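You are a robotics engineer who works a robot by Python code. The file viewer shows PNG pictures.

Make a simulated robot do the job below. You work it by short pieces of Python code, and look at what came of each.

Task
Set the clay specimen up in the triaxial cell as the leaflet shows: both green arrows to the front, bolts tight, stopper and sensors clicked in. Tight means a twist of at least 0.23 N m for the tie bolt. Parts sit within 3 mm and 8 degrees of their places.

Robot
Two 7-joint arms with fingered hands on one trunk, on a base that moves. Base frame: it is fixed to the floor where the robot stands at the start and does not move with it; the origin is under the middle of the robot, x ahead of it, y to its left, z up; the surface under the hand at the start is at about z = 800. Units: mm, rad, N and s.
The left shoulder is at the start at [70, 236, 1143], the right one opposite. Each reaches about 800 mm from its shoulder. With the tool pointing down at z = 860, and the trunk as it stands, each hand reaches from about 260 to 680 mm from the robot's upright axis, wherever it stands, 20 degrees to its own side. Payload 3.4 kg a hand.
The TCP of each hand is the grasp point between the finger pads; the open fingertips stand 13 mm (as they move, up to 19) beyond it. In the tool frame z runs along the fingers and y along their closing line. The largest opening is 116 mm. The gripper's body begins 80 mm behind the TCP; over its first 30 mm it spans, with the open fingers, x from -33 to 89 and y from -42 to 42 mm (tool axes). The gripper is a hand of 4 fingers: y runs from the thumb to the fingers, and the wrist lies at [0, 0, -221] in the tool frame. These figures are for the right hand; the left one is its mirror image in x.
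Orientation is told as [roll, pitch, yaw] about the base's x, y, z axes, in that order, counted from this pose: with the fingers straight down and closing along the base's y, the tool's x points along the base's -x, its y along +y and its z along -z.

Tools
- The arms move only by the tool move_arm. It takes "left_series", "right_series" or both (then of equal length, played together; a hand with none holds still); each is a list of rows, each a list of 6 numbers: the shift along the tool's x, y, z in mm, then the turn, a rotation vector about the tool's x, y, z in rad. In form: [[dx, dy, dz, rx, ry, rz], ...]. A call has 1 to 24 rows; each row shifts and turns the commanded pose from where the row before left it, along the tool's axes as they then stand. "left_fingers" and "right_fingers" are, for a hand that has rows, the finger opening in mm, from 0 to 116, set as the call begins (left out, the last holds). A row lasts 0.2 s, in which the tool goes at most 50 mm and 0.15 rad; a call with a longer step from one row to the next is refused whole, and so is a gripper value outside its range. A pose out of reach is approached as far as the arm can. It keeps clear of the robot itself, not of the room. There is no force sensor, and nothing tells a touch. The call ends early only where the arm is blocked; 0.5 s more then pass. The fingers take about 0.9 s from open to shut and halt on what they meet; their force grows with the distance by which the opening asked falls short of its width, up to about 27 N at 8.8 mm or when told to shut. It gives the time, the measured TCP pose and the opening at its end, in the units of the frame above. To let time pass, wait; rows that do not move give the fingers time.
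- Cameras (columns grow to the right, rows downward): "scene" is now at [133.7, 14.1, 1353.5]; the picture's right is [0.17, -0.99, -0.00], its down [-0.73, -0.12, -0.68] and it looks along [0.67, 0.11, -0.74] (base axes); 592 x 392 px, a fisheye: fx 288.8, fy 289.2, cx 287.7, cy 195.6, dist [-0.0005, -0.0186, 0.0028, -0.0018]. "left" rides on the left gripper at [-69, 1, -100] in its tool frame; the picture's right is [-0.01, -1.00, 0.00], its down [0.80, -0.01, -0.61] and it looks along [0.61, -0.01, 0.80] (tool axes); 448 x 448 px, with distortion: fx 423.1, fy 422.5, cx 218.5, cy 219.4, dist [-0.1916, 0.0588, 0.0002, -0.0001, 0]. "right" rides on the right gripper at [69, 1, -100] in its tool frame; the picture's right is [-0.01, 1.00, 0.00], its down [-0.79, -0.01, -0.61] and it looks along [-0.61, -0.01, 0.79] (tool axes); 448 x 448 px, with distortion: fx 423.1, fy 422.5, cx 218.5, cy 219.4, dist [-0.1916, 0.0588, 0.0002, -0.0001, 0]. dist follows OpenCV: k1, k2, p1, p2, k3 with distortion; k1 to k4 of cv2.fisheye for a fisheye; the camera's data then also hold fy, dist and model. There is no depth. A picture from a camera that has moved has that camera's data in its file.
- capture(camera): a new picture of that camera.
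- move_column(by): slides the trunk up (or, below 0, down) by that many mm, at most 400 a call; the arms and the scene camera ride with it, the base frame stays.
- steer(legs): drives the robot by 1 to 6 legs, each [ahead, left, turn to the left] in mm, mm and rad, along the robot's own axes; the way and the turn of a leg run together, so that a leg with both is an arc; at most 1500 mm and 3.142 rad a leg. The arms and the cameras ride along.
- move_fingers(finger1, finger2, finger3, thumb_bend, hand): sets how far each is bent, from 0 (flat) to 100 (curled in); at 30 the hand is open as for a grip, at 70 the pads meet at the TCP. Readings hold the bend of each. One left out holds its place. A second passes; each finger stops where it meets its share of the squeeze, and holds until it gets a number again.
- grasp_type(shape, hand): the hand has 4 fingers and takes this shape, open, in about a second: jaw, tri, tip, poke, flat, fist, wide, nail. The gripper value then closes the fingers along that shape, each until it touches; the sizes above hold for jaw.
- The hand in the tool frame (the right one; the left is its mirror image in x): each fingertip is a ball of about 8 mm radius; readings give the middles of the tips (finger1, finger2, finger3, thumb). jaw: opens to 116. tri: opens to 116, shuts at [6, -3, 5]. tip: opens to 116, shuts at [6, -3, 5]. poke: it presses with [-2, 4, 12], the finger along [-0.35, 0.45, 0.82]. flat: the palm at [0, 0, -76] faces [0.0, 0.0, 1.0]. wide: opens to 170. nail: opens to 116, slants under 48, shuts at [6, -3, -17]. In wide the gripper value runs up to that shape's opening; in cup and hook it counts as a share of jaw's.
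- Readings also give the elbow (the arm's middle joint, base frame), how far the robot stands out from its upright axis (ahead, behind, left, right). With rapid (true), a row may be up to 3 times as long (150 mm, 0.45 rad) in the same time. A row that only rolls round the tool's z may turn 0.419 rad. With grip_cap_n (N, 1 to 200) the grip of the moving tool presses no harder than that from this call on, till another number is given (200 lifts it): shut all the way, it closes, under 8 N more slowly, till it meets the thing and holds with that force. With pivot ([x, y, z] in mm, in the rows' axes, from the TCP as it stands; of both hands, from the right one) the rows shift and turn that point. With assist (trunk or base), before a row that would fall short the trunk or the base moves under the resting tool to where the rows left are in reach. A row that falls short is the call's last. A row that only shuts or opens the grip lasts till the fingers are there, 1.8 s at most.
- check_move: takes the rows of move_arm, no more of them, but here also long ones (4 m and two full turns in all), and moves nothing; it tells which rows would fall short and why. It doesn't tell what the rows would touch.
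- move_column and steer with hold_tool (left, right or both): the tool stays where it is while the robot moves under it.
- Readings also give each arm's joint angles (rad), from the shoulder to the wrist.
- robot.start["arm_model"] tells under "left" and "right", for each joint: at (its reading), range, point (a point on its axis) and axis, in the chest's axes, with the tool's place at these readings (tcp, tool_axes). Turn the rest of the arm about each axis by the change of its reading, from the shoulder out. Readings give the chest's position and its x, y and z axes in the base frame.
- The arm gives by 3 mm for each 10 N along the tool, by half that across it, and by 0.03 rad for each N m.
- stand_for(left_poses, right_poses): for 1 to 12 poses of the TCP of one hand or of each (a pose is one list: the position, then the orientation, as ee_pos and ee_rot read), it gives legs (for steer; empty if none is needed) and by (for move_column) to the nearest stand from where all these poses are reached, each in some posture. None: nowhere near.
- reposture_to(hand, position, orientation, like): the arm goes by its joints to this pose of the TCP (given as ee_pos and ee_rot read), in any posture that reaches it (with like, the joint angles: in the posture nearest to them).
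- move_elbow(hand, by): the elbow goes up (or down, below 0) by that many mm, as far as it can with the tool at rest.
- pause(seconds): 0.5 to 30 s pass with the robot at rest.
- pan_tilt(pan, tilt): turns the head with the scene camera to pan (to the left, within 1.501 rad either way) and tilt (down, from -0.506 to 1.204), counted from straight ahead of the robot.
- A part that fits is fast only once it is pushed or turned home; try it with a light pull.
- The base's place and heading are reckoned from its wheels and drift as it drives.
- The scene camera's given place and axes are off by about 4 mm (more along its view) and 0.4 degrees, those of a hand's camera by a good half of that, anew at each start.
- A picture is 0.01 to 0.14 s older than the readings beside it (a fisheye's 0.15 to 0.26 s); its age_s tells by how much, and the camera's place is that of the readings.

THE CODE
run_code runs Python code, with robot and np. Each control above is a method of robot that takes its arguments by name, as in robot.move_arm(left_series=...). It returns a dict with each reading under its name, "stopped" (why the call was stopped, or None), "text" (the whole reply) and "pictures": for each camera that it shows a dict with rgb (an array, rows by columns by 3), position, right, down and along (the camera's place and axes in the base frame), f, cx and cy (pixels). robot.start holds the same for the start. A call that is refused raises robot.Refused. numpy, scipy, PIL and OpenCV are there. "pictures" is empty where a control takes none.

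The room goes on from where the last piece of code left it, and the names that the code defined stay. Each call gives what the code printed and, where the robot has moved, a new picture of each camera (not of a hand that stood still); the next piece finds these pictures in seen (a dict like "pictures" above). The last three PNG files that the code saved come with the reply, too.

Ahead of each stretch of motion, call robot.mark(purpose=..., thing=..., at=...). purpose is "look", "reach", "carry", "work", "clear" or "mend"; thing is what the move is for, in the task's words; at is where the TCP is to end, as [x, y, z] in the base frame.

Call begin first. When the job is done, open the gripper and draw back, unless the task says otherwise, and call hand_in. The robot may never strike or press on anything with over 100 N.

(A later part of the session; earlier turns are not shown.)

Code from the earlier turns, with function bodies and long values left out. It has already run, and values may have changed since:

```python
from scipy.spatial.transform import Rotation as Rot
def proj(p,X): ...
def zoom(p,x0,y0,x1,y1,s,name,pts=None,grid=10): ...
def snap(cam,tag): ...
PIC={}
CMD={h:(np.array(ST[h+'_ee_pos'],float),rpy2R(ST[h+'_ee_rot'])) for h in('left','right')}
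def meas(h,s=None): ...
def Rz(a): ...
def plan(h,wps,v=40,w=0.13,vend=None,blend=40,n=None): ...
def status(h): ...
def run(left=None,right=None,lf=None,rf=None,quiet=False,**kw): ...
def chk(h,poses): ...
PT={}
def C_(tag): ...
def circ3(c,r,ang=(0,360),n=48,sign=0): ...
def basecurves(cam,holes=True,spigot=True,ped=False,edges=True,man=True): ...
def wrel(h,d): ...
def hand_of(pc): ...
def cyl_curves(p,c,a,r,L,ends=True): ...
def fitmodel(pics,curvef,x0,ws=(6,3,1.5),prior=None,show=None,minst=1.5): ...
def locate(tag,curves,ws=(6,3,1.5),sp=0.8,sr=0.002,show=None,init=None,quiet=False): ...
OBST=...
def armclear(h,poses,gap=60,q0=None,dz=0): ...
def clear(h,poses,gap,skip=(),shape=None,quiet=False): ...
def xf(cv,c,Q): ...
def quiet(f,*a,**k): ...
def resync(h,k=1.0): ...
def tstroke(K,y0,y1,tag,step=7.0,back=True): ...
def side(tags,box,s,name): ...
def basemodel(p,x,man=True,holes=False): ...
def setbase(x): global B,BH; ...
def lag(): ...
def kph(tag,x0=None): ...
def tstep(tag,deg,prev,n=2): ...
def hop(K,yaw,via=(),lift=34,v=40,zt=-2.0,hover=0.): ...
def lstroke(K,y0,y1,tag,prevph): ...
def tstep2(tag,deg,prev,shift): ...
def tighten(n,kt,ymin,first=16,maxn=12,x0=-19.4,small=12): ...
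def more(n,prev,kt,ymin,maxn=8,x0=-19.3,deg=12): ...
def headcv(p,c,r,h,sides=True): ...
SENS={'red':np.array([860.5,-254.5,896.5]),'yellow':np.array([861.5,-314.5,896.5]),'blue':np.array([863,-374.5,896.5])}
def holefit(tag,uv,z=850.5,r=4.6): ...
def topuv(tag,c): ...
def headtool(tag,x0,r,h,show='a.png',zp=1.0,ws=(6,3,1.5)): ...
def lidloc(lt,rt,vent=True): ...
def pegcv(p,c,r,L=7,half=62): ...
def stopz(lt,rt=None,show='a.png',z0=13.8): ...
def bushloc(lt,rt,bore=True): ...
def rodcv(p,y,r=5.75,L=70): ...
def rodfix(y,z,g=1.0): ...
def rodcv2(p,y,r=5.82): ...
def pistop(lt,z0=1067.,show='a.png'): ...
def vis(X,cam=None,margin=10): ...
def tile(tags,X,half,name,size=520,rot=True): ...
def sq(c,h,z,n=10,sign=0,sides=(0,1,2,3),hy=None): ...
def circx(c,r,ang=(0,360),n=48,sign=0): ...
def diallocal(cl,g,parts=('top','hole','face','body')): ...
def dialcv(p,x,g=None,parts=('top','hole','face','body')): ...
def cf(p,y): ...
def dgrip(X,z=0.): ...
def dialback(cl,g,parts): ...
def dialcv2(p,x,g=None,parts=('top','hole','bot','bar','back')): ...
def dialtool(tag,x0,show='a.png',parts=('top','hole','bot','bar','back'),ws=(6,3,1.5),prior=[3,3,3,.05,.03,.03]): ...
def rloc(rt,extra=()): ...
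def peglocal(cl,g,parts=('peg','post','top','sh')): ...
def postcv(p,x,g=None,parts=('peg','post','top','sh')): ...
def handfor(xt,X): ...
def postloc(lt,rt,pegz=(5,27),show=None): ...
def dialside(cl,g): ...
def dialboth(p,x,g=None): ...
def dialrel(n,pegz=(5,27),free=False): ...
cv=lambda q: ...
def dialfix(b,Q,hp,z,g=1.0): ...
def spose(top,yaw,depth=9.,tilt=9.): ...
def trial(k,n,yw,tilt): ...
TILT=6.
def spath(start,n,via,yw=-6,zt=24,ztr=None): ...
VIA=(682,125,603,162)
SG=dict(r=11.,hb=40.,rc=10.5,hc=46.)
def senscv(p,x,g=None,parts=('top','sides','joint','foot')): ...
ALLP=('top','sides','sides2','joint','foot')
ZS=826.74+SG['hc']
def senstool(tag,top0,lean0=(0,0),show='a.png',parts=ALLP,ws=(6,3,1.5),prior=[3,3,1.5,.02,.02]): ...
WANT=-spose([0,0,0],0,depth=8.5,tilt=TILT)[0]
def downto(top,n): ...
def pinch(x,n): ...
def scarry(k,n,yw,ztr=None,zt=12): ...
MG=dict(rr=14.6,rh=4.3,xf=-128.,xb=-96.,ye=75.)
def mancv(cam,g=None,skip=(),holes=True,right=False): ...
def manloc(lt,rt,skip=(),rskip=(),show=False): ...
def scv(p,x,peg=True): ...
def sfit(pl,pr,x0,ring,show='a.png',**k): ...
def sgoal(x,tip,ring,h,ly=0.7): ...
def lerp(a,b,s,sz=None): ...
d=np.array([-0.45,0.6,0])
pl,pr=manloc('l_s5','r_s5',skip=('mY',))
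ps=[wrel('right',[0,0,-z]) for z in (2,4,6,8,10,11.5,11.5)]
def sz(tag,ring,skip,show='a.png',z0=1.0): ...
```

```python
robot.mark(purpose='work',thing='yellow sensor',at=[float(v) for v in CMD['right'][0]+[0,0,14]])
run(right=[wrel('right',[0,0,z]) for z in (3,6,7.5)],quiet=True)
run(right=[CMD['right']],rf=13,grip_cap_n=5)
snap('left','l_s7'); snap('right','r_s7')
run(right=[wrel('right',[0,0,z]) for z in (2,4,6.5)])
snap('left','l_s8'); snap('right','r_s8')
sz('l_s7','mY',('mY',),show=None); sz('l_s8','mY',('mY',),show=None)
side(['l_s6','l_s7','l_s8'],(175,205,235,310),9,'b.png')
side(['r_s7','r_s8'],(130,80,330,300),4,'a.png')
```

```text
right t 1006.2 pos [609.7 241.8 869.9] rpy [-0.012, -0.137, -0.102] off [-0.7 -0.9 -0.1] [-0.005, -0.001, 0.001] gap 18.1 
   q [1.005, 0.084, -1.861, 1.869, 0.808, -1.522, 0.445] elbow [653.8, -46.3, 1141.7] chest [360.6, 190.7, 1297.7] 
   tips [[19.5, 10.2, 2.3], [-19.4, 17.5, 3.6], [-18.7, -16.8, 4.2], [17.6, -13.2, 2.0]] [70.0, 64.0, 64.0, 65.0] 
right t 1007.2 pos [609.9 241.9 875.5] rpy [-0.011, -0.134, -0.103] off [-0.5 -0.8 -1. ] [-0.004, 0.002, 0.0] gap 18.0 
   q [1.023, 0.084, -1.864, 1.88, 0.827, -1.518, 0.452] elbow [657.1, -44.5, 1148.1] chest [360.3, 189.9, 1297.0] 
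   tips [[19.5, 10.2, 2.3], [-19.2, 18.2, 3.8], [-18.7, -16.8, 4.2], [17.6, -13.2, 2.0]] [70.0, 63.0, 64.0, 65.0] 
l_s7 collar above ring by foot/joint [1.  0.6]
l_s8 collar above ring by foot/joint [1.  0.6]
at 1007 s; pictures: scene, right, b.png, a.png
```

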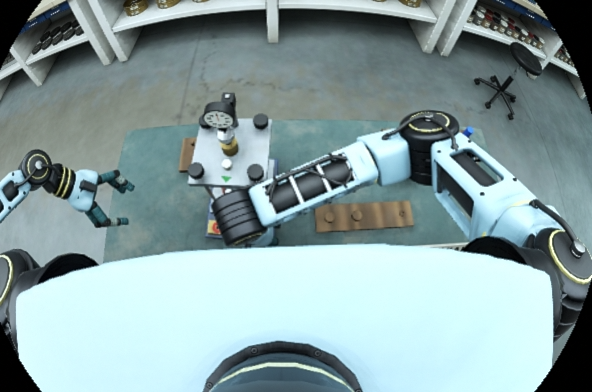

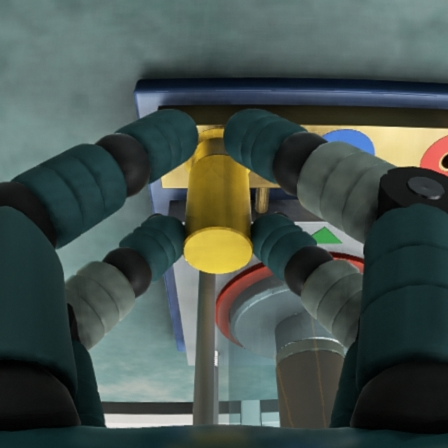

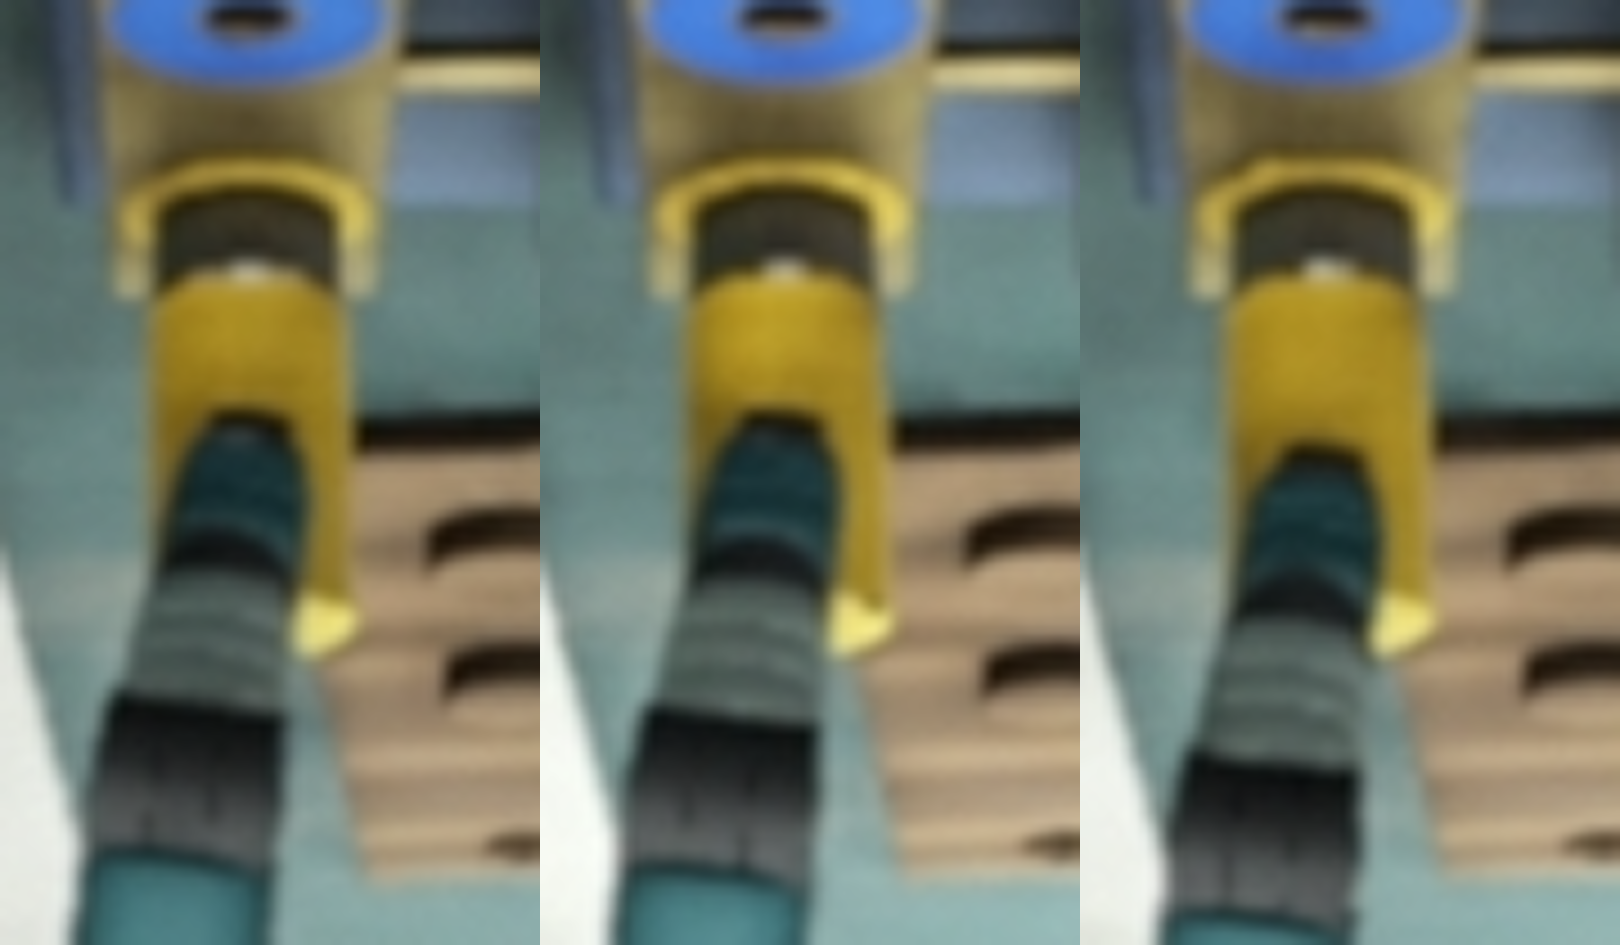

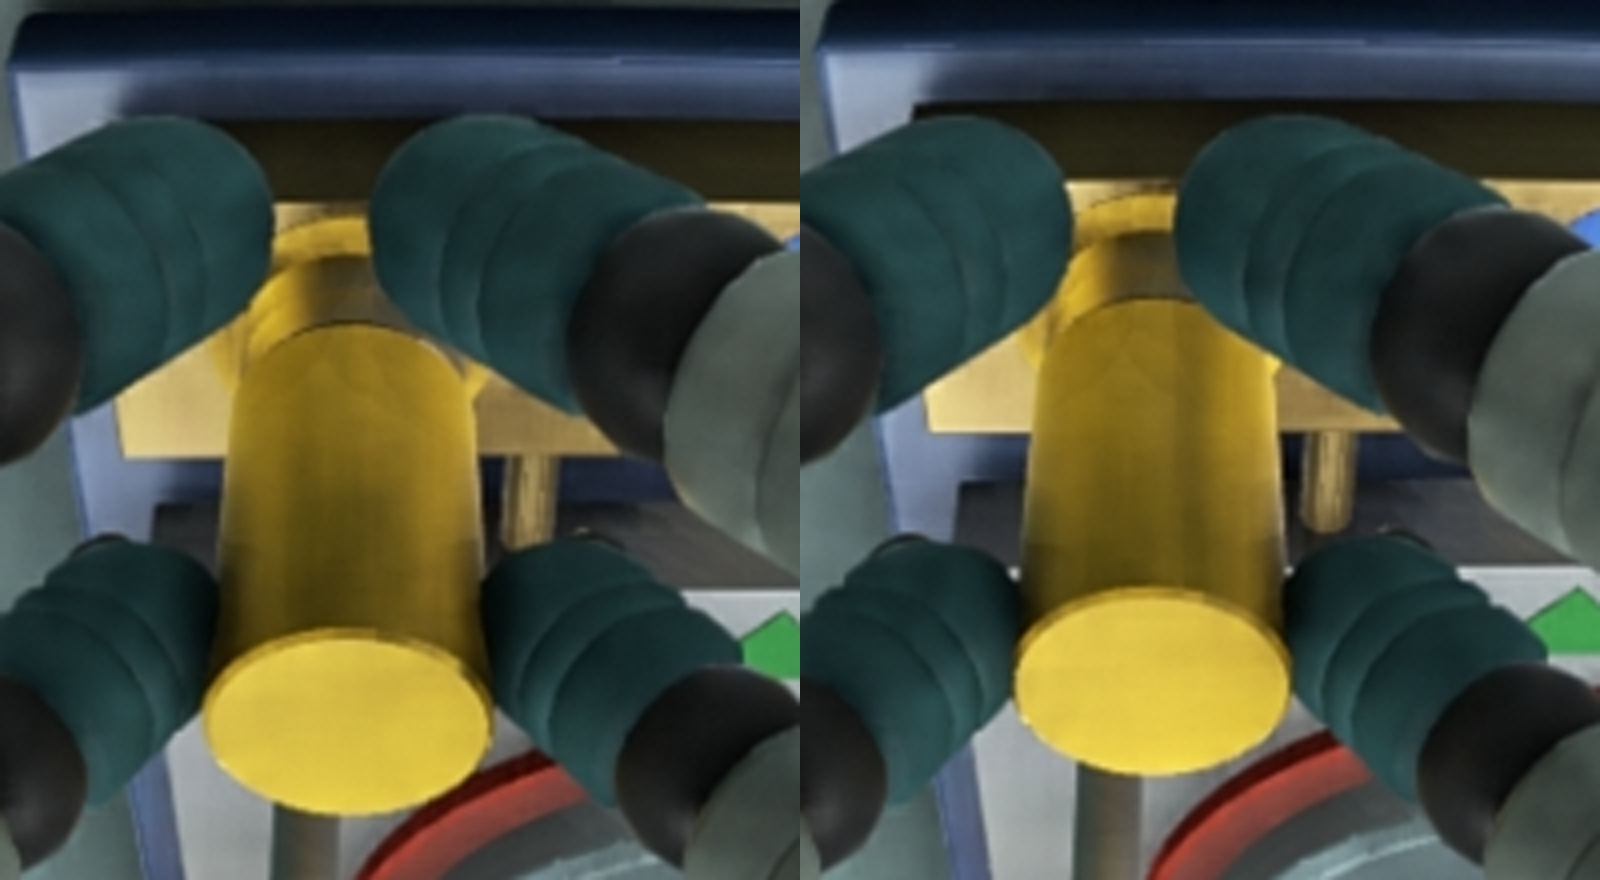

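```python
OBST['s_yellow']=(PT['mY'][:2].copy(),11.5,826,877)
def sback(k,zc=918,first=None):
    R6=spose([0,0,0],-6,tilt=TILT)[1]; p0,R0=CMD['right']
    lift=[wrel('right',[0,0,z]) for z in (5,14,26)]
    h=spose(SENS[k]+[0,0,32],-3,tilt=TILT)
    W=(first or [(lift[-1][0]+[-3,-14,14],R0)])+[(np.array([VIA[2],VIA[3],zc]),R6),(np.array([VIA[0],VIA[1],zc+4]),R6),(np.array([VIA[0]+50,-20,950]),R6),(h[0]+[-20,30,34],h[1]),h]
    keep=CMD['right']; CMD['right']=lift[-1]; ps=plan('right',W,v=42,blend=14); CMD['right']=keep; ps=lift+ps
    fine=[(ps[i][0]*(1-s)+ps[i+1][0]*s,ps[i][1]) for i in range(len(ps)-1) for s in (0,.33,.66)]+ps[-1:]
    c=clear('right',fine[7:],32); lc=armclear('right',fine,32); chk('right',ps); print(len(ps))
    return ps,h
ps,h=sback('blue')
for p in ps: print(p[0].round(0),end=' ')
```

```text
clearance {'kFR': (23, 0), 's_red': (48, 45), 's_yellow': (20, 0), 's_blue': (14, 56), 'lid': (20, 0)}
right leaflet clearance (29, 'hand', 14) max ik err 0.0 end q [1.28, 1.17, -1.7, 0.99, 1.72, -1.07, -1.72] elbow [ 550. -288. 1256.]
check: every row is in reach
right fingertips at the last pose, as now bent (base frame): [[826.0, -363.0, 917.0], [865.0, -356.0, 920.0], [863.0, -391.0, 919.0], [826.0, -386.0, 917.0]]
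22
[610. 243. 882.] [610. 243. 891.] [610. 243. 903.] [607. 225. 915.] [605. 186. 917.] [621. 154. 919.] [657. 137. 921.] [686. 112. 924.] [699.  75. 932.] [712.  38. 939.] [725.   1. 946.] [737. -37. 950.] [748. -76. 951.] [ 759. -114.  952.] [ 770. -153.  952.] [ 780. -191.  953.] [ 791. -230.  954.] [ 802. -268.  955.] [ 813. -307.  955.] [ 825. -344.  952.] [ 838. -365.  932.] [ 843. -373.  922.]
at 1007 s; pictures: scene
```

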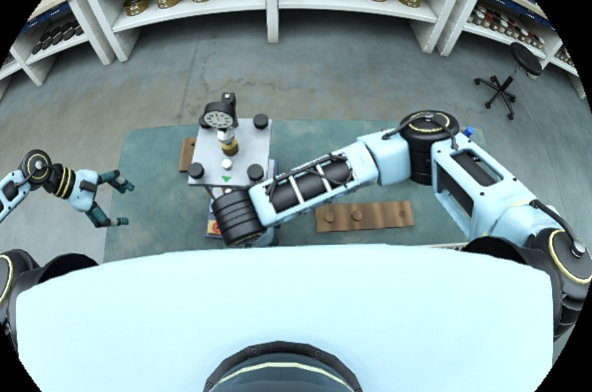

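```python
robot.mark(purpose='clear',thing='yellow sensor',at=[float(v) for v in ps[2][0]])
run(right=[CMD['right']],rf=32,quiet=True)
robot.mark(purpose='reach',thing='blue sensor',at=[float(v) for v in ps[-1][0]])
run(right=ps)
snap('right','r_b0'); snap('left','l_b0')
y=fitmodel([C_('r_b0')],lambda p,y:senscv(p,np.r_[y[:3],0,0],parts=ALLP),SENS['blue']+[0,0,3],ws=(10,6,3,1.5),show='a.png')
sz('l_b0','mY',('mY',),show='b.png')
```

```text
right t 1013.2 pos [ 843.7 -375.   922.2] rpy [0.002, -0.104, -0.05] off [ 0.3 -1.8  0.2] [0.002, 0.001, 0.003] gap 32.2 
   q [1.278, 1.182, -1.696, 1.012, 1.712, -1.073, -1.724] elbow [547.9, -291.0, 1256.5] chest [360.6, 187.0, 1297.5] 
   tips [[19.2, 24.0, 4.5], [-18.4, 24.5, 4.2], [-19.0, -23.6, 4.9], [17.1, -24.0, 5.1]] [59.0, 59.0, 59.0, 59.0] 
fit [862.444, -375.479, 899.937] med 0.12 [158]
l_b0 collar above ring by foot/joint [1.  0.6]
at 1013 s; pictures: scene, right, a.png, b.png
```

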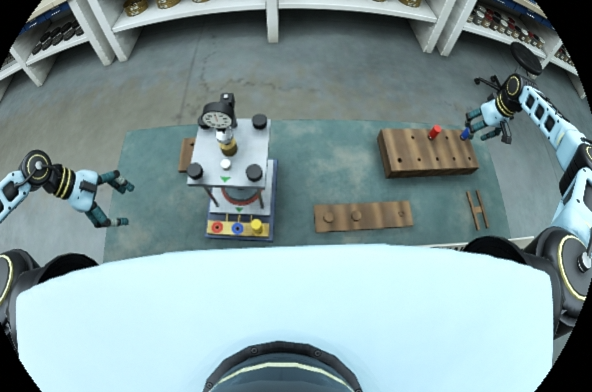

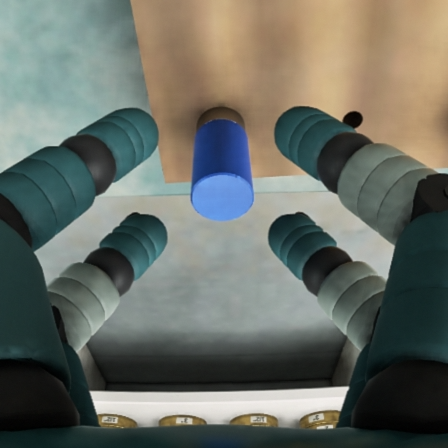

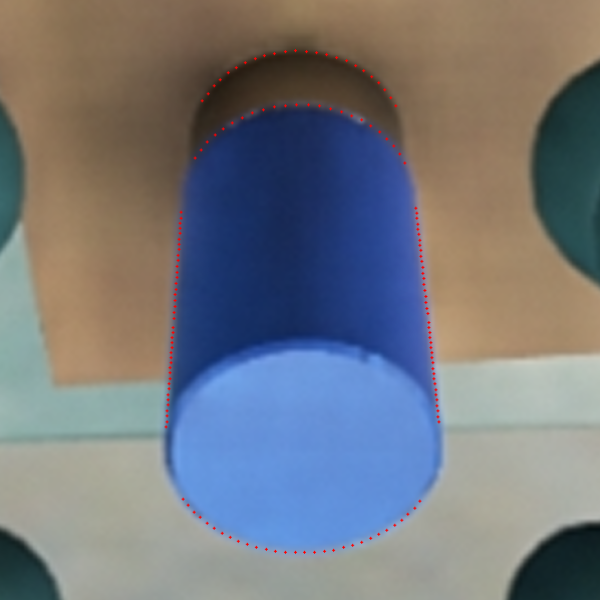

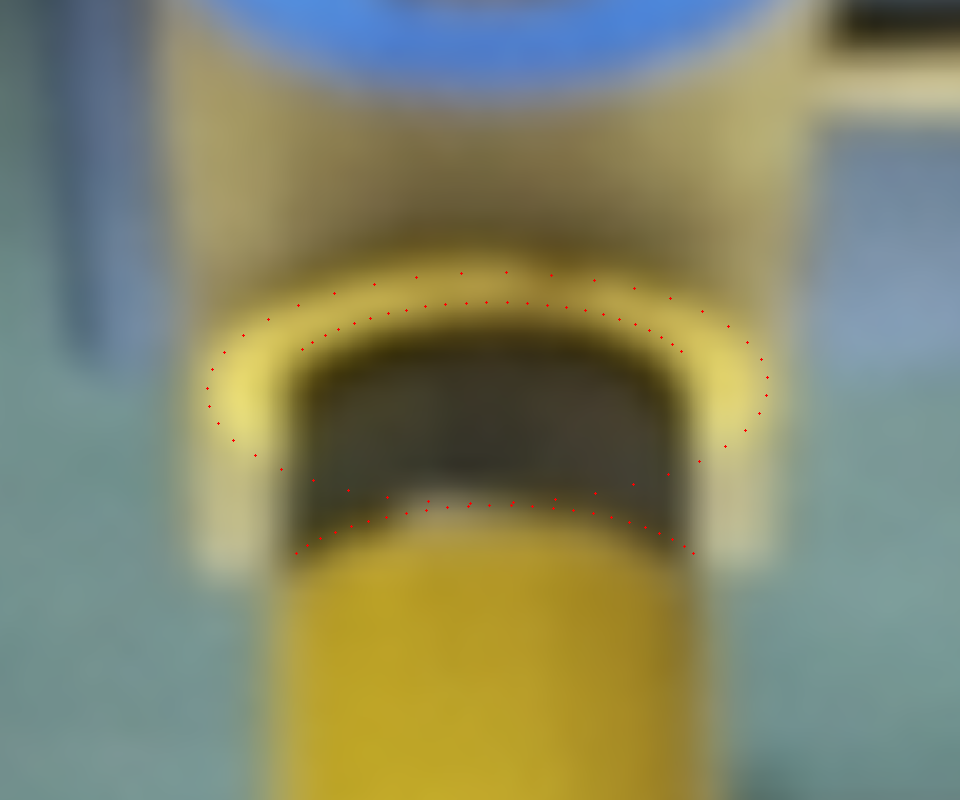

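```python
t=spose(y[:3],-3,depth=8.5,tilt=TILT)
robot.mark(purpose='reach',thing='blue sensor',at=[float(v) for v in t[0]])
x=downto(y[:3],'b1')
if np.abs(x[:3]-WANT).max()<2.5:
    x=pinch(x,'b2')
status('right')
```

```text
fit [19.616, -0.767, 6.046, -0.002, -0.001] med 0.09 [158]
error [-0.1 -0.5  0. ]
fit [19.848, 0.777, 6.434, -0.005, 0.021] med 0.06 [70]
held [0.2 1.1 0.4] [[19.2, 6.3, 1.3], [-18.4, 18.5, 4.3], [-19.4, -16.1, 4.1], [17.9, -8.8, 2.5]]
right t 1017.4 pos [ 843.4 -371.7  893.5] rpy [0.002, -0.104, -0.05] off [ 0.9  1.1 -0.2] [0.002, 0.001, 0.003] gap 15.8 
   q [1.206, 1.129, -1.689, 0.944, 1.737, -1.014, -1.749] elbow [556.6, -288.1, 1246.0] chest [361.0, 186.8, 1297.5] 
   tips [[19.2, 6.3, 1.3], [-18.4, 18.5, 4.3], [-19.4, -16.1, 4.1], [17.9, -8.8, 2.5]] [71.0, 63.0, 64.0, 66.0]
at 1017 s; pictures: scene, right, a.png
```

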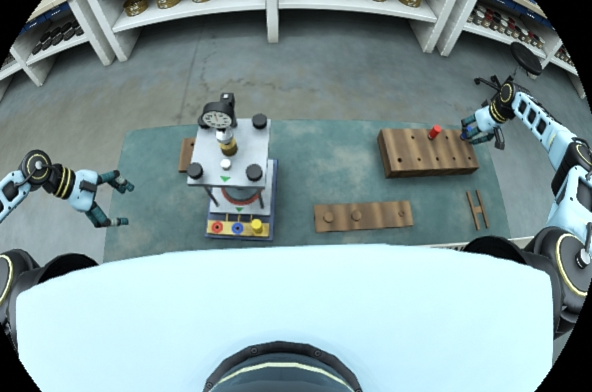

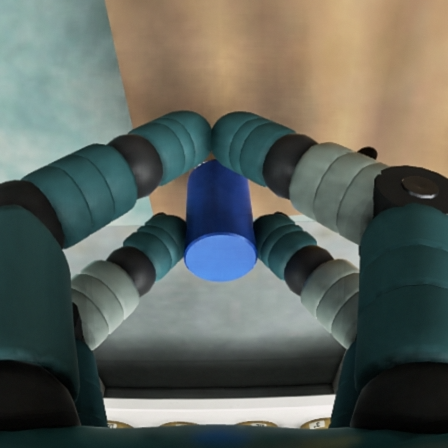

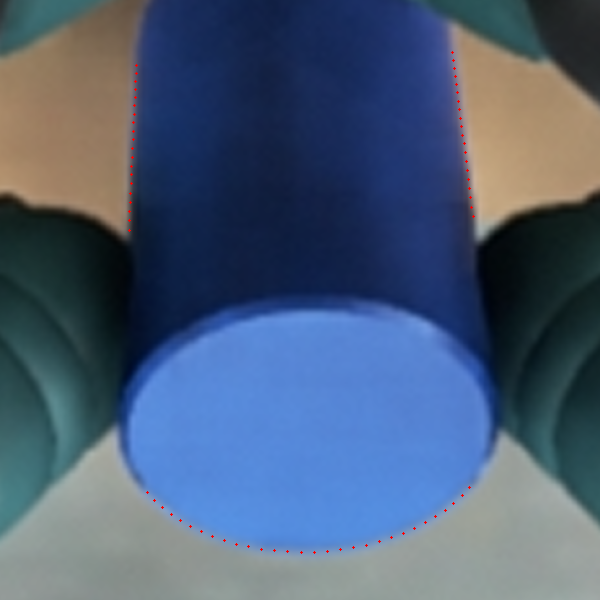

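```python
for yw in (-24,-18,-12,-6,0):
    for dz in (0,):
        t=spose(np.r_[PT['mB'][:2],ZS-2+dz],yw,depth=8.5,tilt=TILT); print(yw,end=' ')
        c=clear('right',[t],18,skip=('s_blue',)); c=clear('right',[t],26,skip=('s_blue',))
        t2=spose(np.r_[PT['mB'][:2],ZS+60],yw,depth=8.5,tilt=TILT); c=clear('right',[t2],18,skip=('s_blue',))
ps,c1,c2,c3=scarry('blue','mB',-14,ztr=944)
print(c1,c2,c3)
for p in ps: print(p[0].round(0),end=' ')
```

```text
-24 clearance {'tube': (39, 0), 'kFL': (40, 0), 'kFR': (48, 0), 's_yellow': (7, 0), 'stopper': (48, 0), 'plate': (41, 0), 'blue': (42, 0), 'man': (29, 0), 'lid': (18, 0)}
clearance {'tube': (39, 0), 'kFL': (40, 0), 'kFR': (48, 0), 's_yellow': (5, 0), 'stopper': (48, 0), 'plate': (40, 0), 'blue': (42, 0), 'man': (28, 0), 'lid': (18, 0)}
clearance {'tube': (47, 0), 'kFL': (32, 0), 'kFR': (43, 0), 's_yellow': (47, 0), 'stopper': (45, 0), 'lid': (22, 0)}
-18 clearance {'tube': (38, 0), 'kFL': (42, 0), 'kFR': (48, 0), 's_yellow': (5, 0), 'stopper': (48, 0), 'plate': (42, 0), 'blue': (43, 0), 'man': (30, 0), 'lid': (18, 0)}
clearance {'tube': (38, 0), 'kFL': (42, 0), 'kFR': (48, 0), 's_yellow': (3, 0), 'stopper': (48, 0), 'plate': (42, 0), 'blue': (43, 0), 'man': (30, 0), 'lid': (18, 0)}
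clearance {'tube': (49, 0), 'kFL': (35, 0), 'kFR': (44, 0), 's_yellow': (46, 0), 'stopper': (44, 0), 'lid': (26, 0)}
-12 clearance {'tube': (38, 0), 'kFL': (45, 0), 'kFR': (49, 0), 's_yellow': (4, 0), 'stopper': (48, 0), 'plate': (44, 0), 'blue': (43, 0), 'man': (30, 0), 'lid': (17, 0)}
clearance {'tube': (38, 0), 'kFL': (45, 0), 'kFR': (49, 0), 's_yellow': (1, 0), 'stopper': (48, 0), 'plate': (43, 0), 'blue': (43, 0), 'man': (30, 0), 'lid': (17, 0)}
clearance {'kFL': (38, 0), 'kFR': (44, 0), 's_yellow': (46, 0), 'stopper': (44, 0), 'lid': (27, 0)}
-6 clearance {'tube': (38, 0), 'kFL': (48, 0), 'kFR': (48, 0), 's_yellow': (3, 0), 'stopper': (47, 0), 'plate': (45, 0), 'blue': (44, 0), 'man': (30, 0), 'lid': (17, 0)}
clearance {'tube': (38, 0), 'kFL': (48, 0), 'kFR': (48, 0), 's_yellow': (1, 0), 'stopper': (47, 0), 'plate': (45, 0), 'blue': (44, 0), 'man': (30, 0), 'lid': (17, 0)}
clearance {'kFL': (41, 0), 'kFR': (41, 0), 's_yellow': (46, 0), 'stopper': (44, 0), 'lid': (27, 0)}
0 clearance {'tube': (38, 0), 'kFR': (45, 0), 's_yellow': (3, 0), 'stopper': (48, 0), 'plate': (44, 0), 'blue': (44, 0), 'man': (30, 0), 'lid': (17, 0)}
clearance {'tube': (38, 0), 'kFR': (45, 0), 's_yellow': (1, 0), 'stopper': (48, 0), 'plate': (43, 0), 'blue': (43, 0), 'man': (30, 0), 'lid': (17, 0)}
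clearance {'kFL': (44, 0), 'kFR': (38, 0), 's_yellow': (46, 0), 'stopper': (44, 0), 'lid': (27, 0)}
clearance {'tube': (39, 63), 'kFL': (38, 61), 'kFR': (25, 53), 's_yellow': (21, 63), 'stopper': (43, 63), 'lid': (15, 63)}
right leaflet clearance (29, 'hand', 57) max ik err 0.0 end q [1.05, -0.11, -1.79, 1.68, 0.95, -1.54, 0.54] elbow [ 656.    5. 1158.]
check: every row is in reach
right fingertips at the last pose, as now bent (base frame): [[597.0, 304.0, 909.0], [637.0, 305.0, 911.0], [629.0, 271.0, 909.0], [594.0, 287.0, 909.0]]
25 sensor clearance {'table': 27, 'rack2': 31, 's_red': 22, 's_yellow': -4}
15 29 -4
[ 842. -373.  898.] [ 842. -373.  906.] [ 842. -373.  918.] [ 842. -373.  934.] [ 836. -366.  954.] [ 823. -339.  976.] [ 812. -300.  975.] [ 801. -261.  975.] [ 789. -222.  975.] [ 778. -182.  975.] [ 767. -143.  975.] [ 756. -104.  974.] [745. -65. 974.] [733. -25. 974.] [721.  13. 967.] [708.  51. 959.] [695.  89. 952.] [678. 125. 944.] [642. 144. 944.] [607. 164. 944.] [606. 204. 944.] [609. 244. 944.] [612. 285. 942.] [615. 293. 912.] [616. 295. 898.]
at 1017 s; pictures: scene
```

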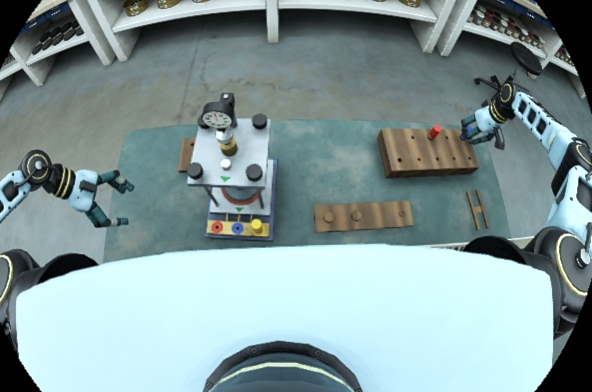

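```python
ps,c1,c2,c3=scarry('blue','mB',-18,ztr=956)
print(c1,c2,c3)
if c1>=12 and c2>=20 and c3>=5:
    robot.mark(purpose='carry',thing='blue sensor',at=[float(v) for v in ps[-1][0]])
    run(right=ps)
    snap('left','l_b3'); snap('right','r_b3')
    side(['l_b3','r_b3'],(0,0,448,448),2,'b.png')
```

```text
clearance {'tube': (39, 63), 'kFL': (36, 57), 'kFR': (26, 44), 's_yellow': (21, 63), 'stopper': (43, 63), 'lid': (15, 45)}
right leaflet clearance (34, 'hand', 57) max ik err 0.0 end q [1.06, -0.12, -1.8, 1.67, 0.96, -1.54, 0.61] elbow [ 657.    8. 1161.]
check: every row is in reach
right fingertips at the last pose, as now bent (base frame): [[598.0, 306.0, 910.0], [638.0, 305.0, 911.0], [628.0, 272.0, 910.0], [594.0, 290.0, 909.0]]
25 sensor clearance {'table': 27, 'rack2': 31, 's_red': 24, 's_yellow': 8}
15 34 8
right t 1024.8 pos [614.7 295.3 899. ] rpy [-0.002, -0.105, -0.308] off [-2.1 -0.7  1. ] [-0.002, 0.0, 0.006] gap 13.9 
   q [1.056, -0.105, -1.812, 1.686, 0.953, -1.532, 0.62] elbow [659.6, 5.6, 1161.2] chest [360.8, 191.5, 1301.8] 
   tips [[19.6, 14.9, 5.0], [-19.1, 16.6, 5.0], [-19.4, -16.1, 4.1], [18.6, -14.9, 5.5]] [66.0, 64.0, 64.0, 65.0]
at 1025 s; pictures: scene, right, b.png
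```

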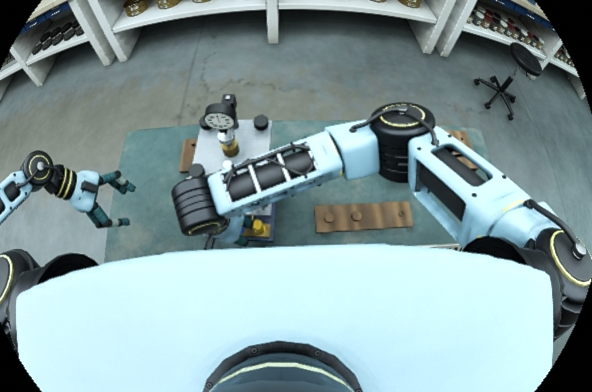

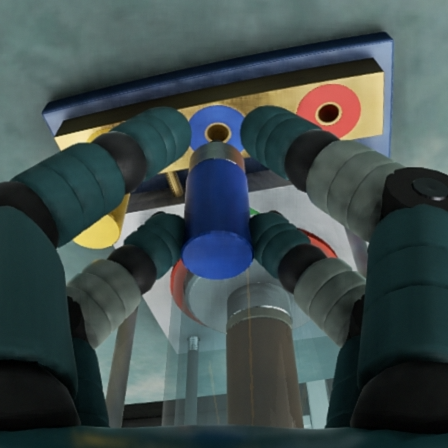

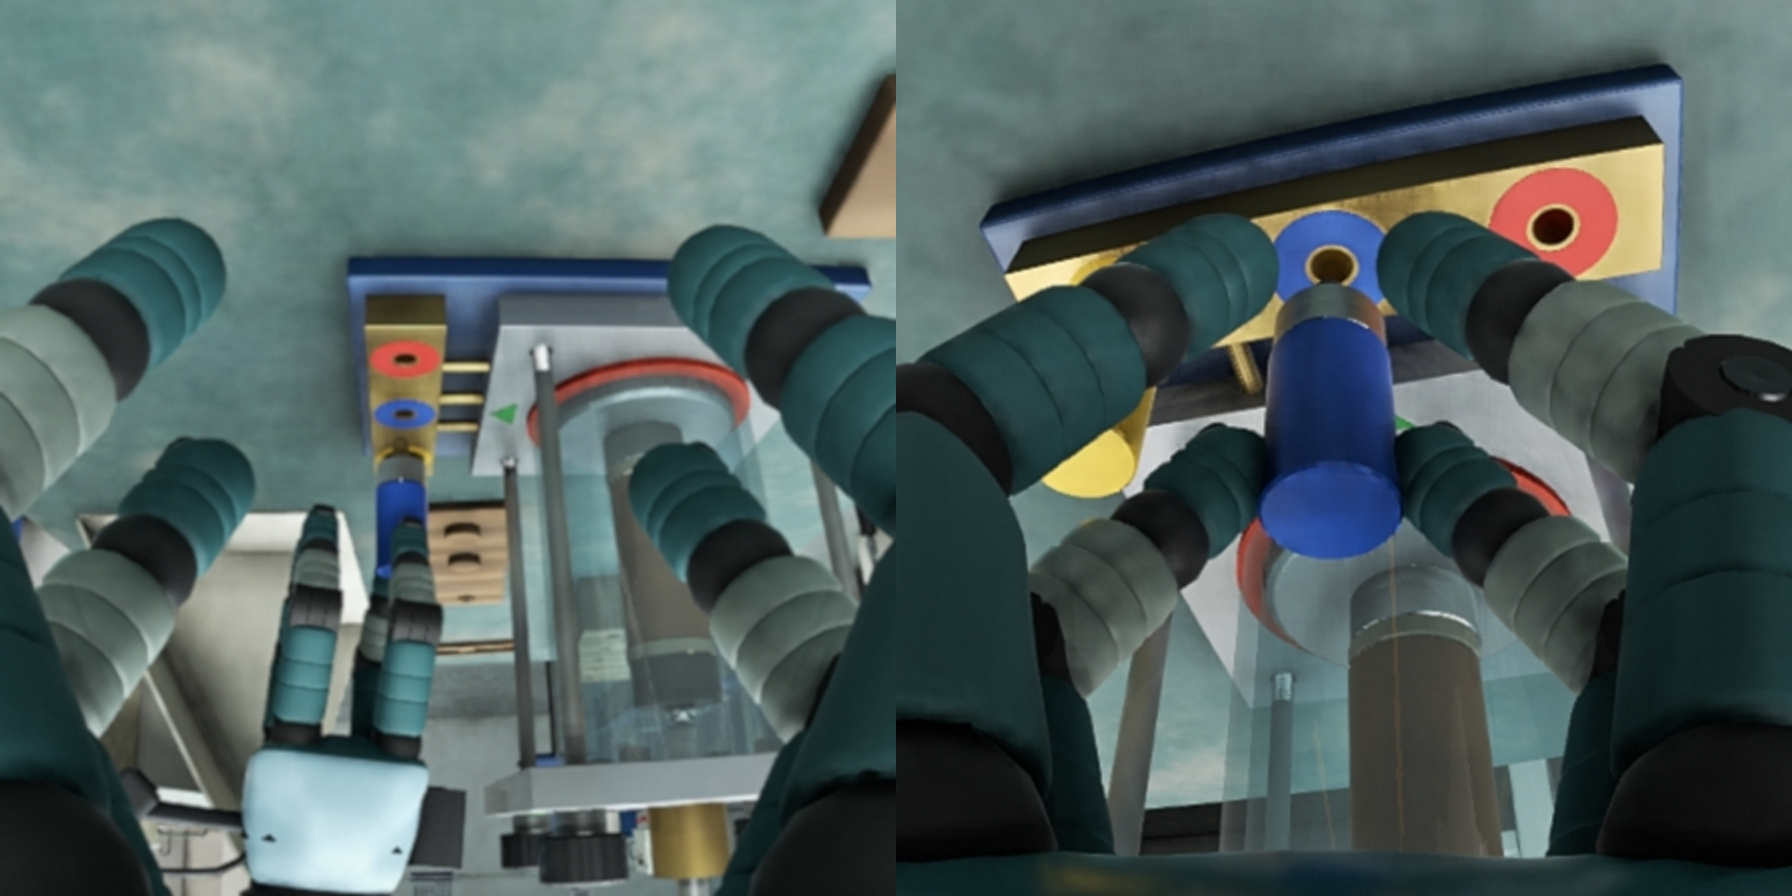

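```python
pl,pr=manloc('l_b3','r_b3',skip=('mY',),show=True)
def scv(p,x,peg=True,rparts=('top','sides','sides2','joint','foot')):
    if p['cam']=='right': return senscv(p,x,parts=rparts)
    cv=senscv(p,x,parts=('sides','joint','foot'))
    if peg:
        Q=Rot.from_rotvec([-x[4],x[3],0]).as_matrix(); cl=Q.T@(p['position']-x[:3])
        cv+=xf(cyl_curves({'position':cl},[0,0,-SG['hc']-8.5],[0,0,1],3.5,5,ends=False),x[:3],Q)
    return cv
hp,hR=hand_of(pr); print(hp, meas('right')[0])
x0=np.r_[hp+Rz(np.radians(-18))@WANT,0,0]; print(x0)
x,tip=sfit(pl,pr,x0,'mB',peg=False)
zoom(PIC['l_b3'],170,185,240,300,9,'b.png',grid=0)
```

```text
[614.2 296.4 898.4] [614.7 295.3 899. ]
[632.8 290.1 904.5   0.    0. ]
fit [633.97, 289.563, 903.139, 0.013, -0.002] med 0.30 [84, 133]
lean deg [0.75, -0.09] tip-ring [-2.28, 0.02, 13.56] foot-ring [-2.1, 0.0, 27.06]
at 1025 s; pictures: c.png, a.png, b.png
```

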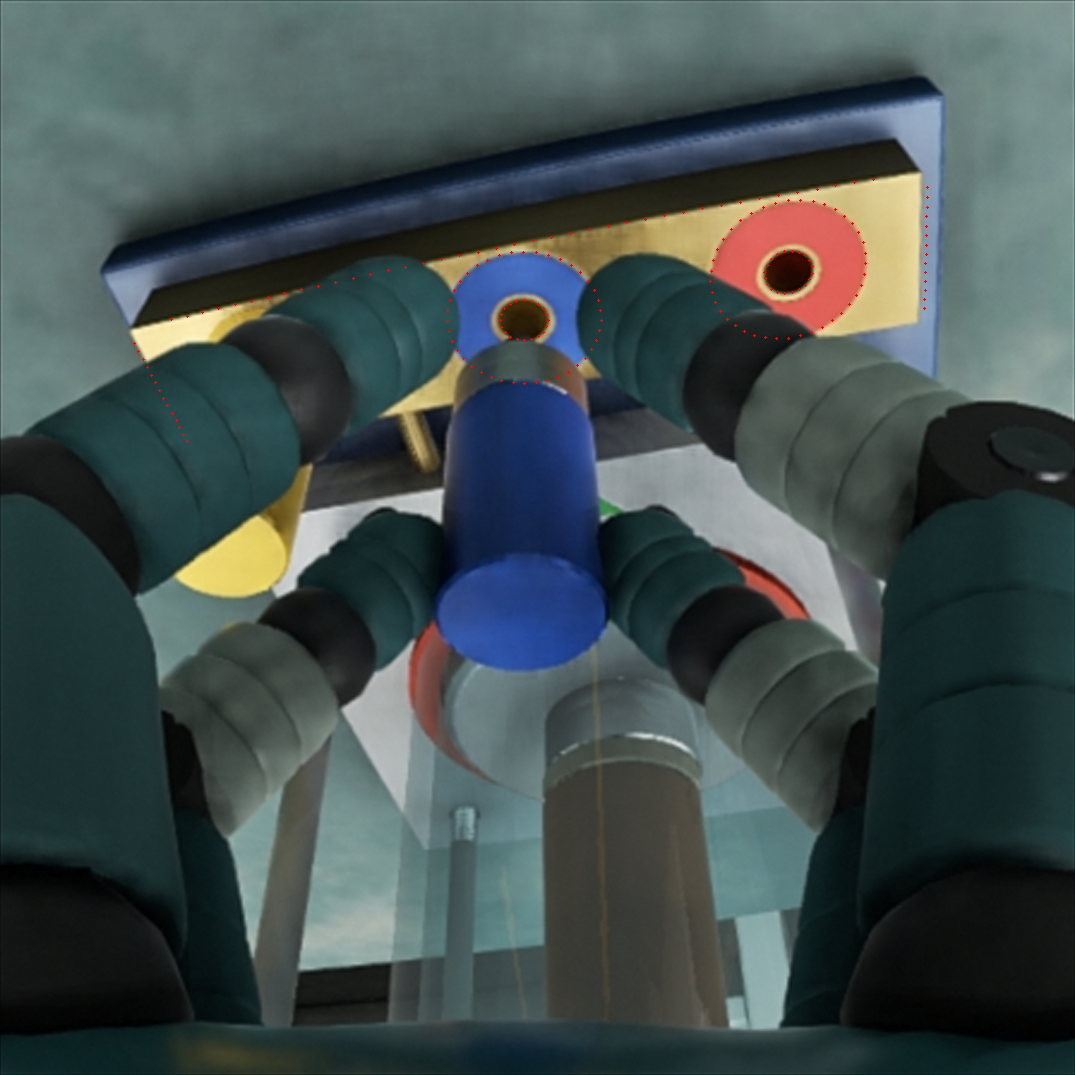

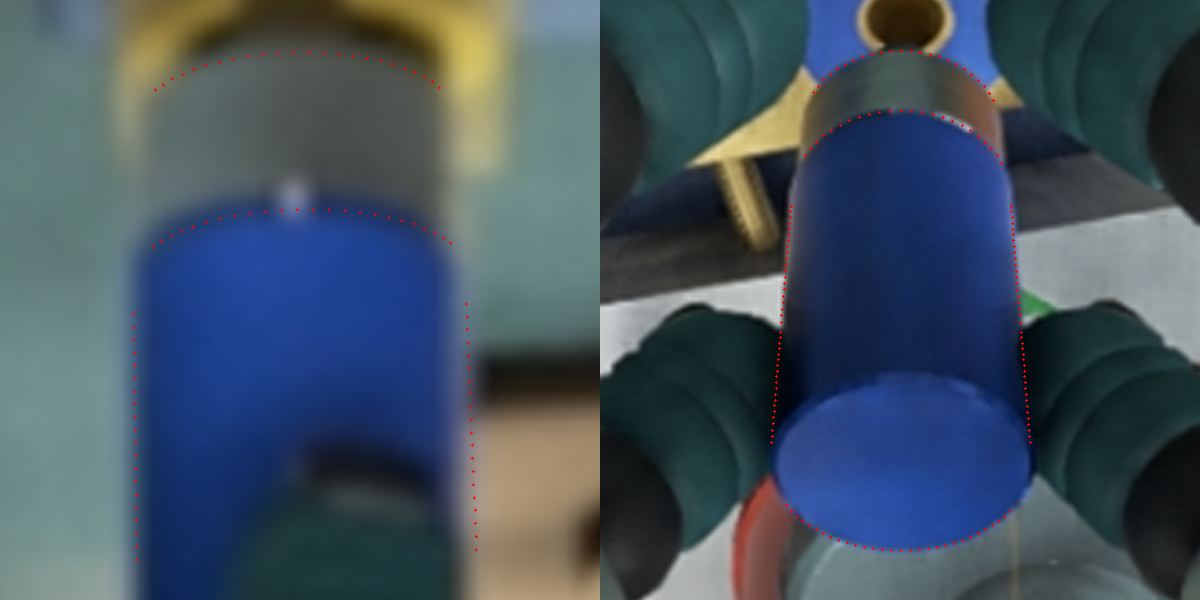

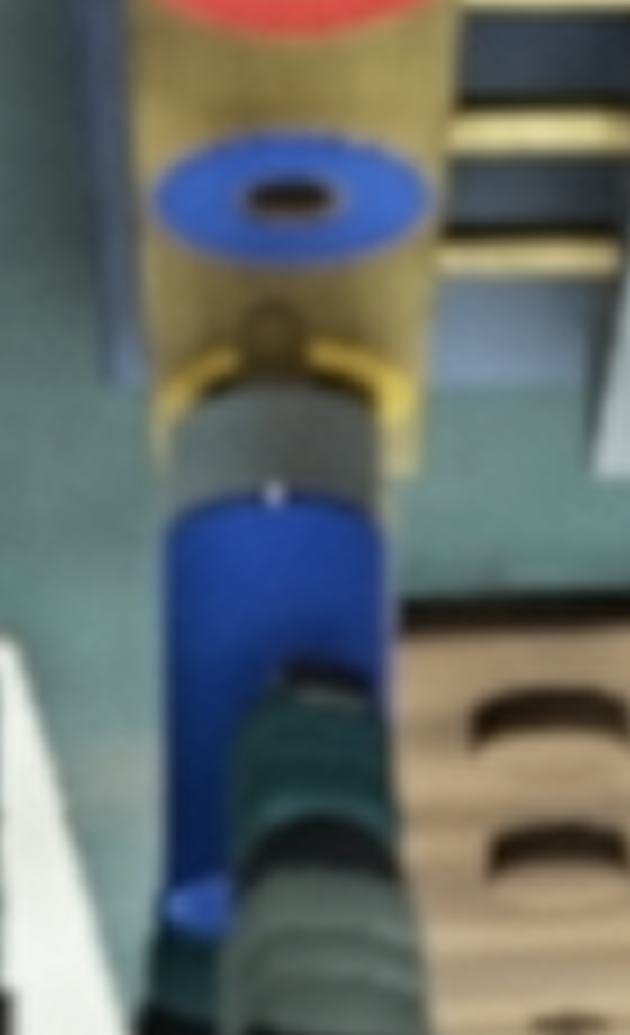

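```python
x_=x.copy(); x_[3]*=0.6; tip_=tip+[0.4,0,0]
t=sgoal(x_,tip_,'mB',3.5); p0=CMD['right']
ps=[lerp(p0,t,0.5,0.3),lerp(p0,t,1,0.7),t]
clear('right',ps,18,skip=('s_blue',))
robot.mark(purpose='carry',thing='blue sensor',at=[float(v) for v in t[0]])
run(right=ps)
snap('left','l_b4'); snap('right','r_b4')
pl,pr=manloc('l_b4','r_b4',skip=('mY',))
x,tip=sfit(pl,pr,np.r_[PT['mB']+[0,0,3.5+13.5+SG['hc']],0,0],'mB')
zoom(PIC['l_b4'],170,185,240,300,9,'b.png',grid=0)
zoom(PIC['r_b4'],170,100,270,200,9,'c.png',grid=0)
```

```text
clearance {'tube': (38, 2), 'kFL': (36, 1), 'kFR': (44, 0), 's_yellow': (15, 2), 'stopper': (43, 0), 'man': (48, 2), 'lid': (15, 1)}
right t 1026.1 pos [616.8 296.2 887.9] rpy [0.001, -0.112, -0.309] off [-1.4  0.1  0.1] [-0.0, 0.001, 0.005] gap 13.8 
   q [1.044, -0.108, -1.829, 1.663, 0.934, -1.513, 0.614] elbow [655.8, 7.2, 1161.7] chest [360.8, 191.5, 1301.8] 
   tips [[19.6, 14.9, 5.0], [-19.1, 16.6, 5.0], [-19.4, -16.1, 4.1], [18.6, -14.9, 5.5]] [66.0, 64.0, 64.0, 65.0] 
fit [635.765, 289.006, 893.606, 0.006, -0.005] med 0.44 [122, 137]
lean deg [0.34, -0.3] tip-ring [-0.03, -0.31, 4.02] foot-ring [0.05, -0.38, 17.52]
at 1026 s; pictures: scene, right, a.png, b.png, c.png
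```

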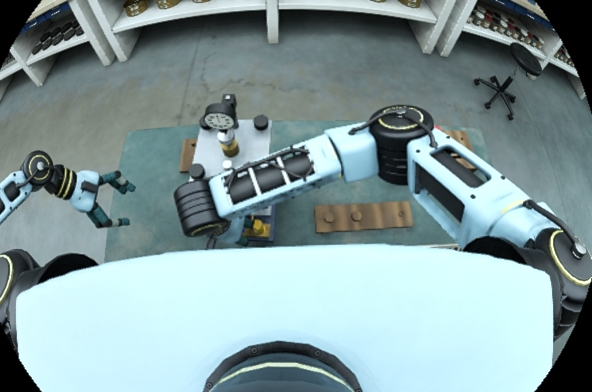

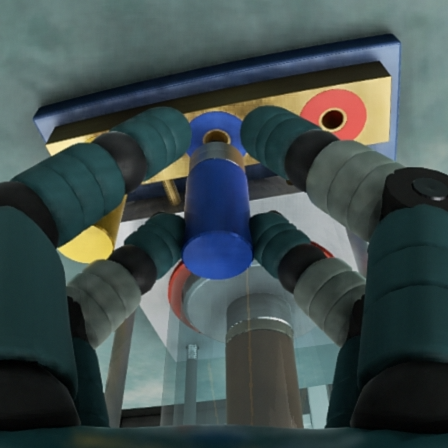

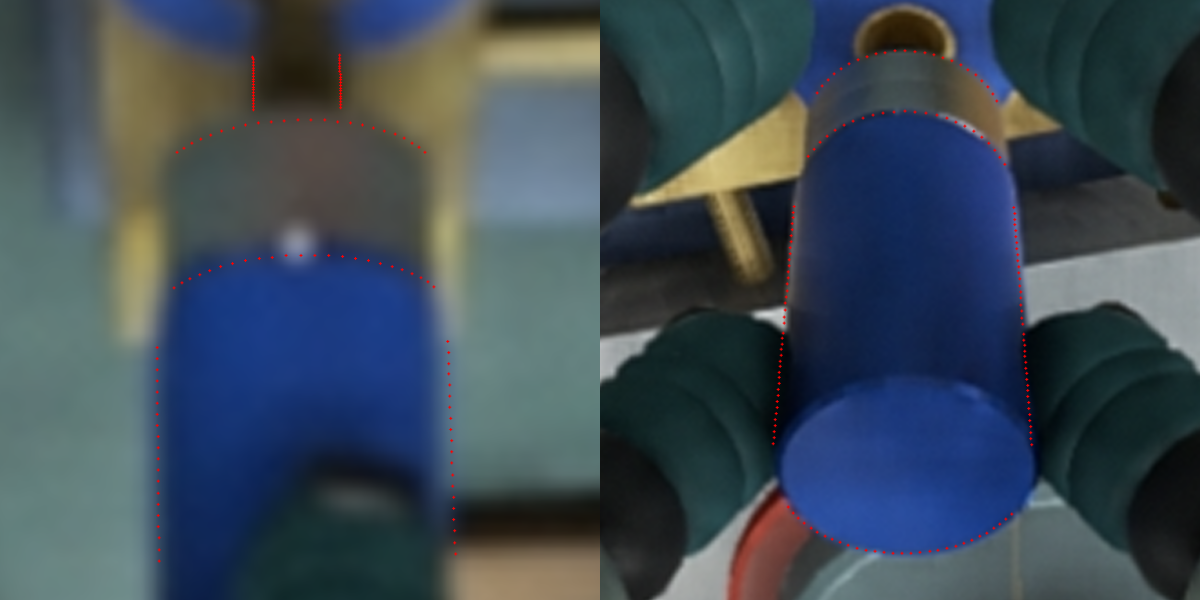

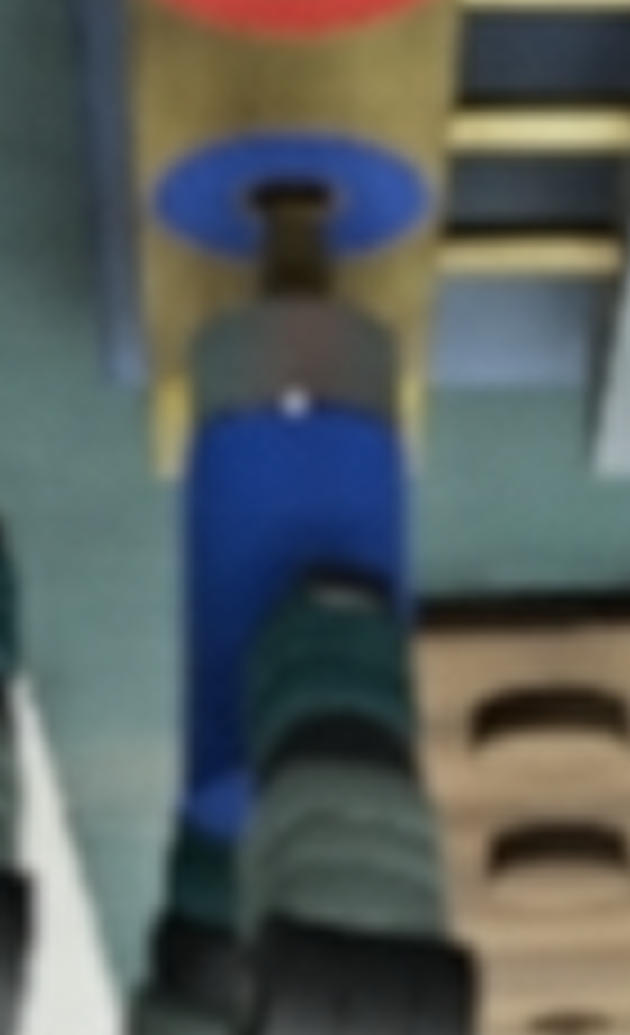

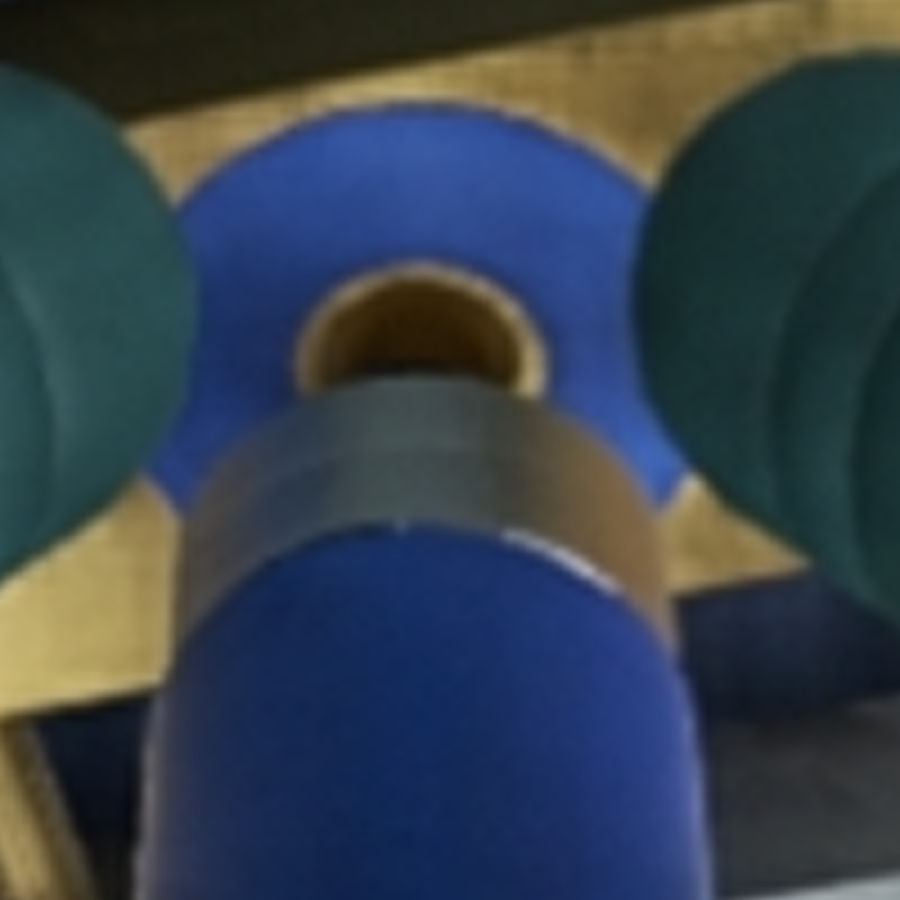

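```python
d=np.array([-0.3,0.15,0])
ps=[wrel('right',d+[0,0,-z]) for z in (1.5,4,7,10,13)]
robot.mark(purpose='carry',thing='blue sensor',at=[float(v) for v in ps[-1][0]])
run(right=ps)
snap('left','l_b5'); snap('right','r_b5')
sz('l_b5','mB',('mY','mB'),show=None,z0=4)
side(['l_b4','l_b5'],(170,185,240,300),8,'b.png')
```

```text
right t 1027.8 pos [615.6 295.6 875.4] rpy [0.001, -0.112, -0.309] off [-2.3 -0.6  0.6] [-0.0, 0.001, 0.005] gap 13.8 
   q [1.023, -0.112, -1.85, 1.635, 0.915, -1.487, 0.609] elbow [649.9, 8.9, 1156.4] chest [360.8, 191.5, 1301.8] 
   tips [[19.6, 14.9, 5.0], [-19.1, 16.6, 5.0], [-19.4, -16.1, 4.1], [18.6, -14.9, 5.5]] [66.0, 64.0, 64.0, 65.0] 
l_b5 collar above ring by foot/joint [3.6 4.7]
at 1028 s; pictures: scene, right, b.png
```

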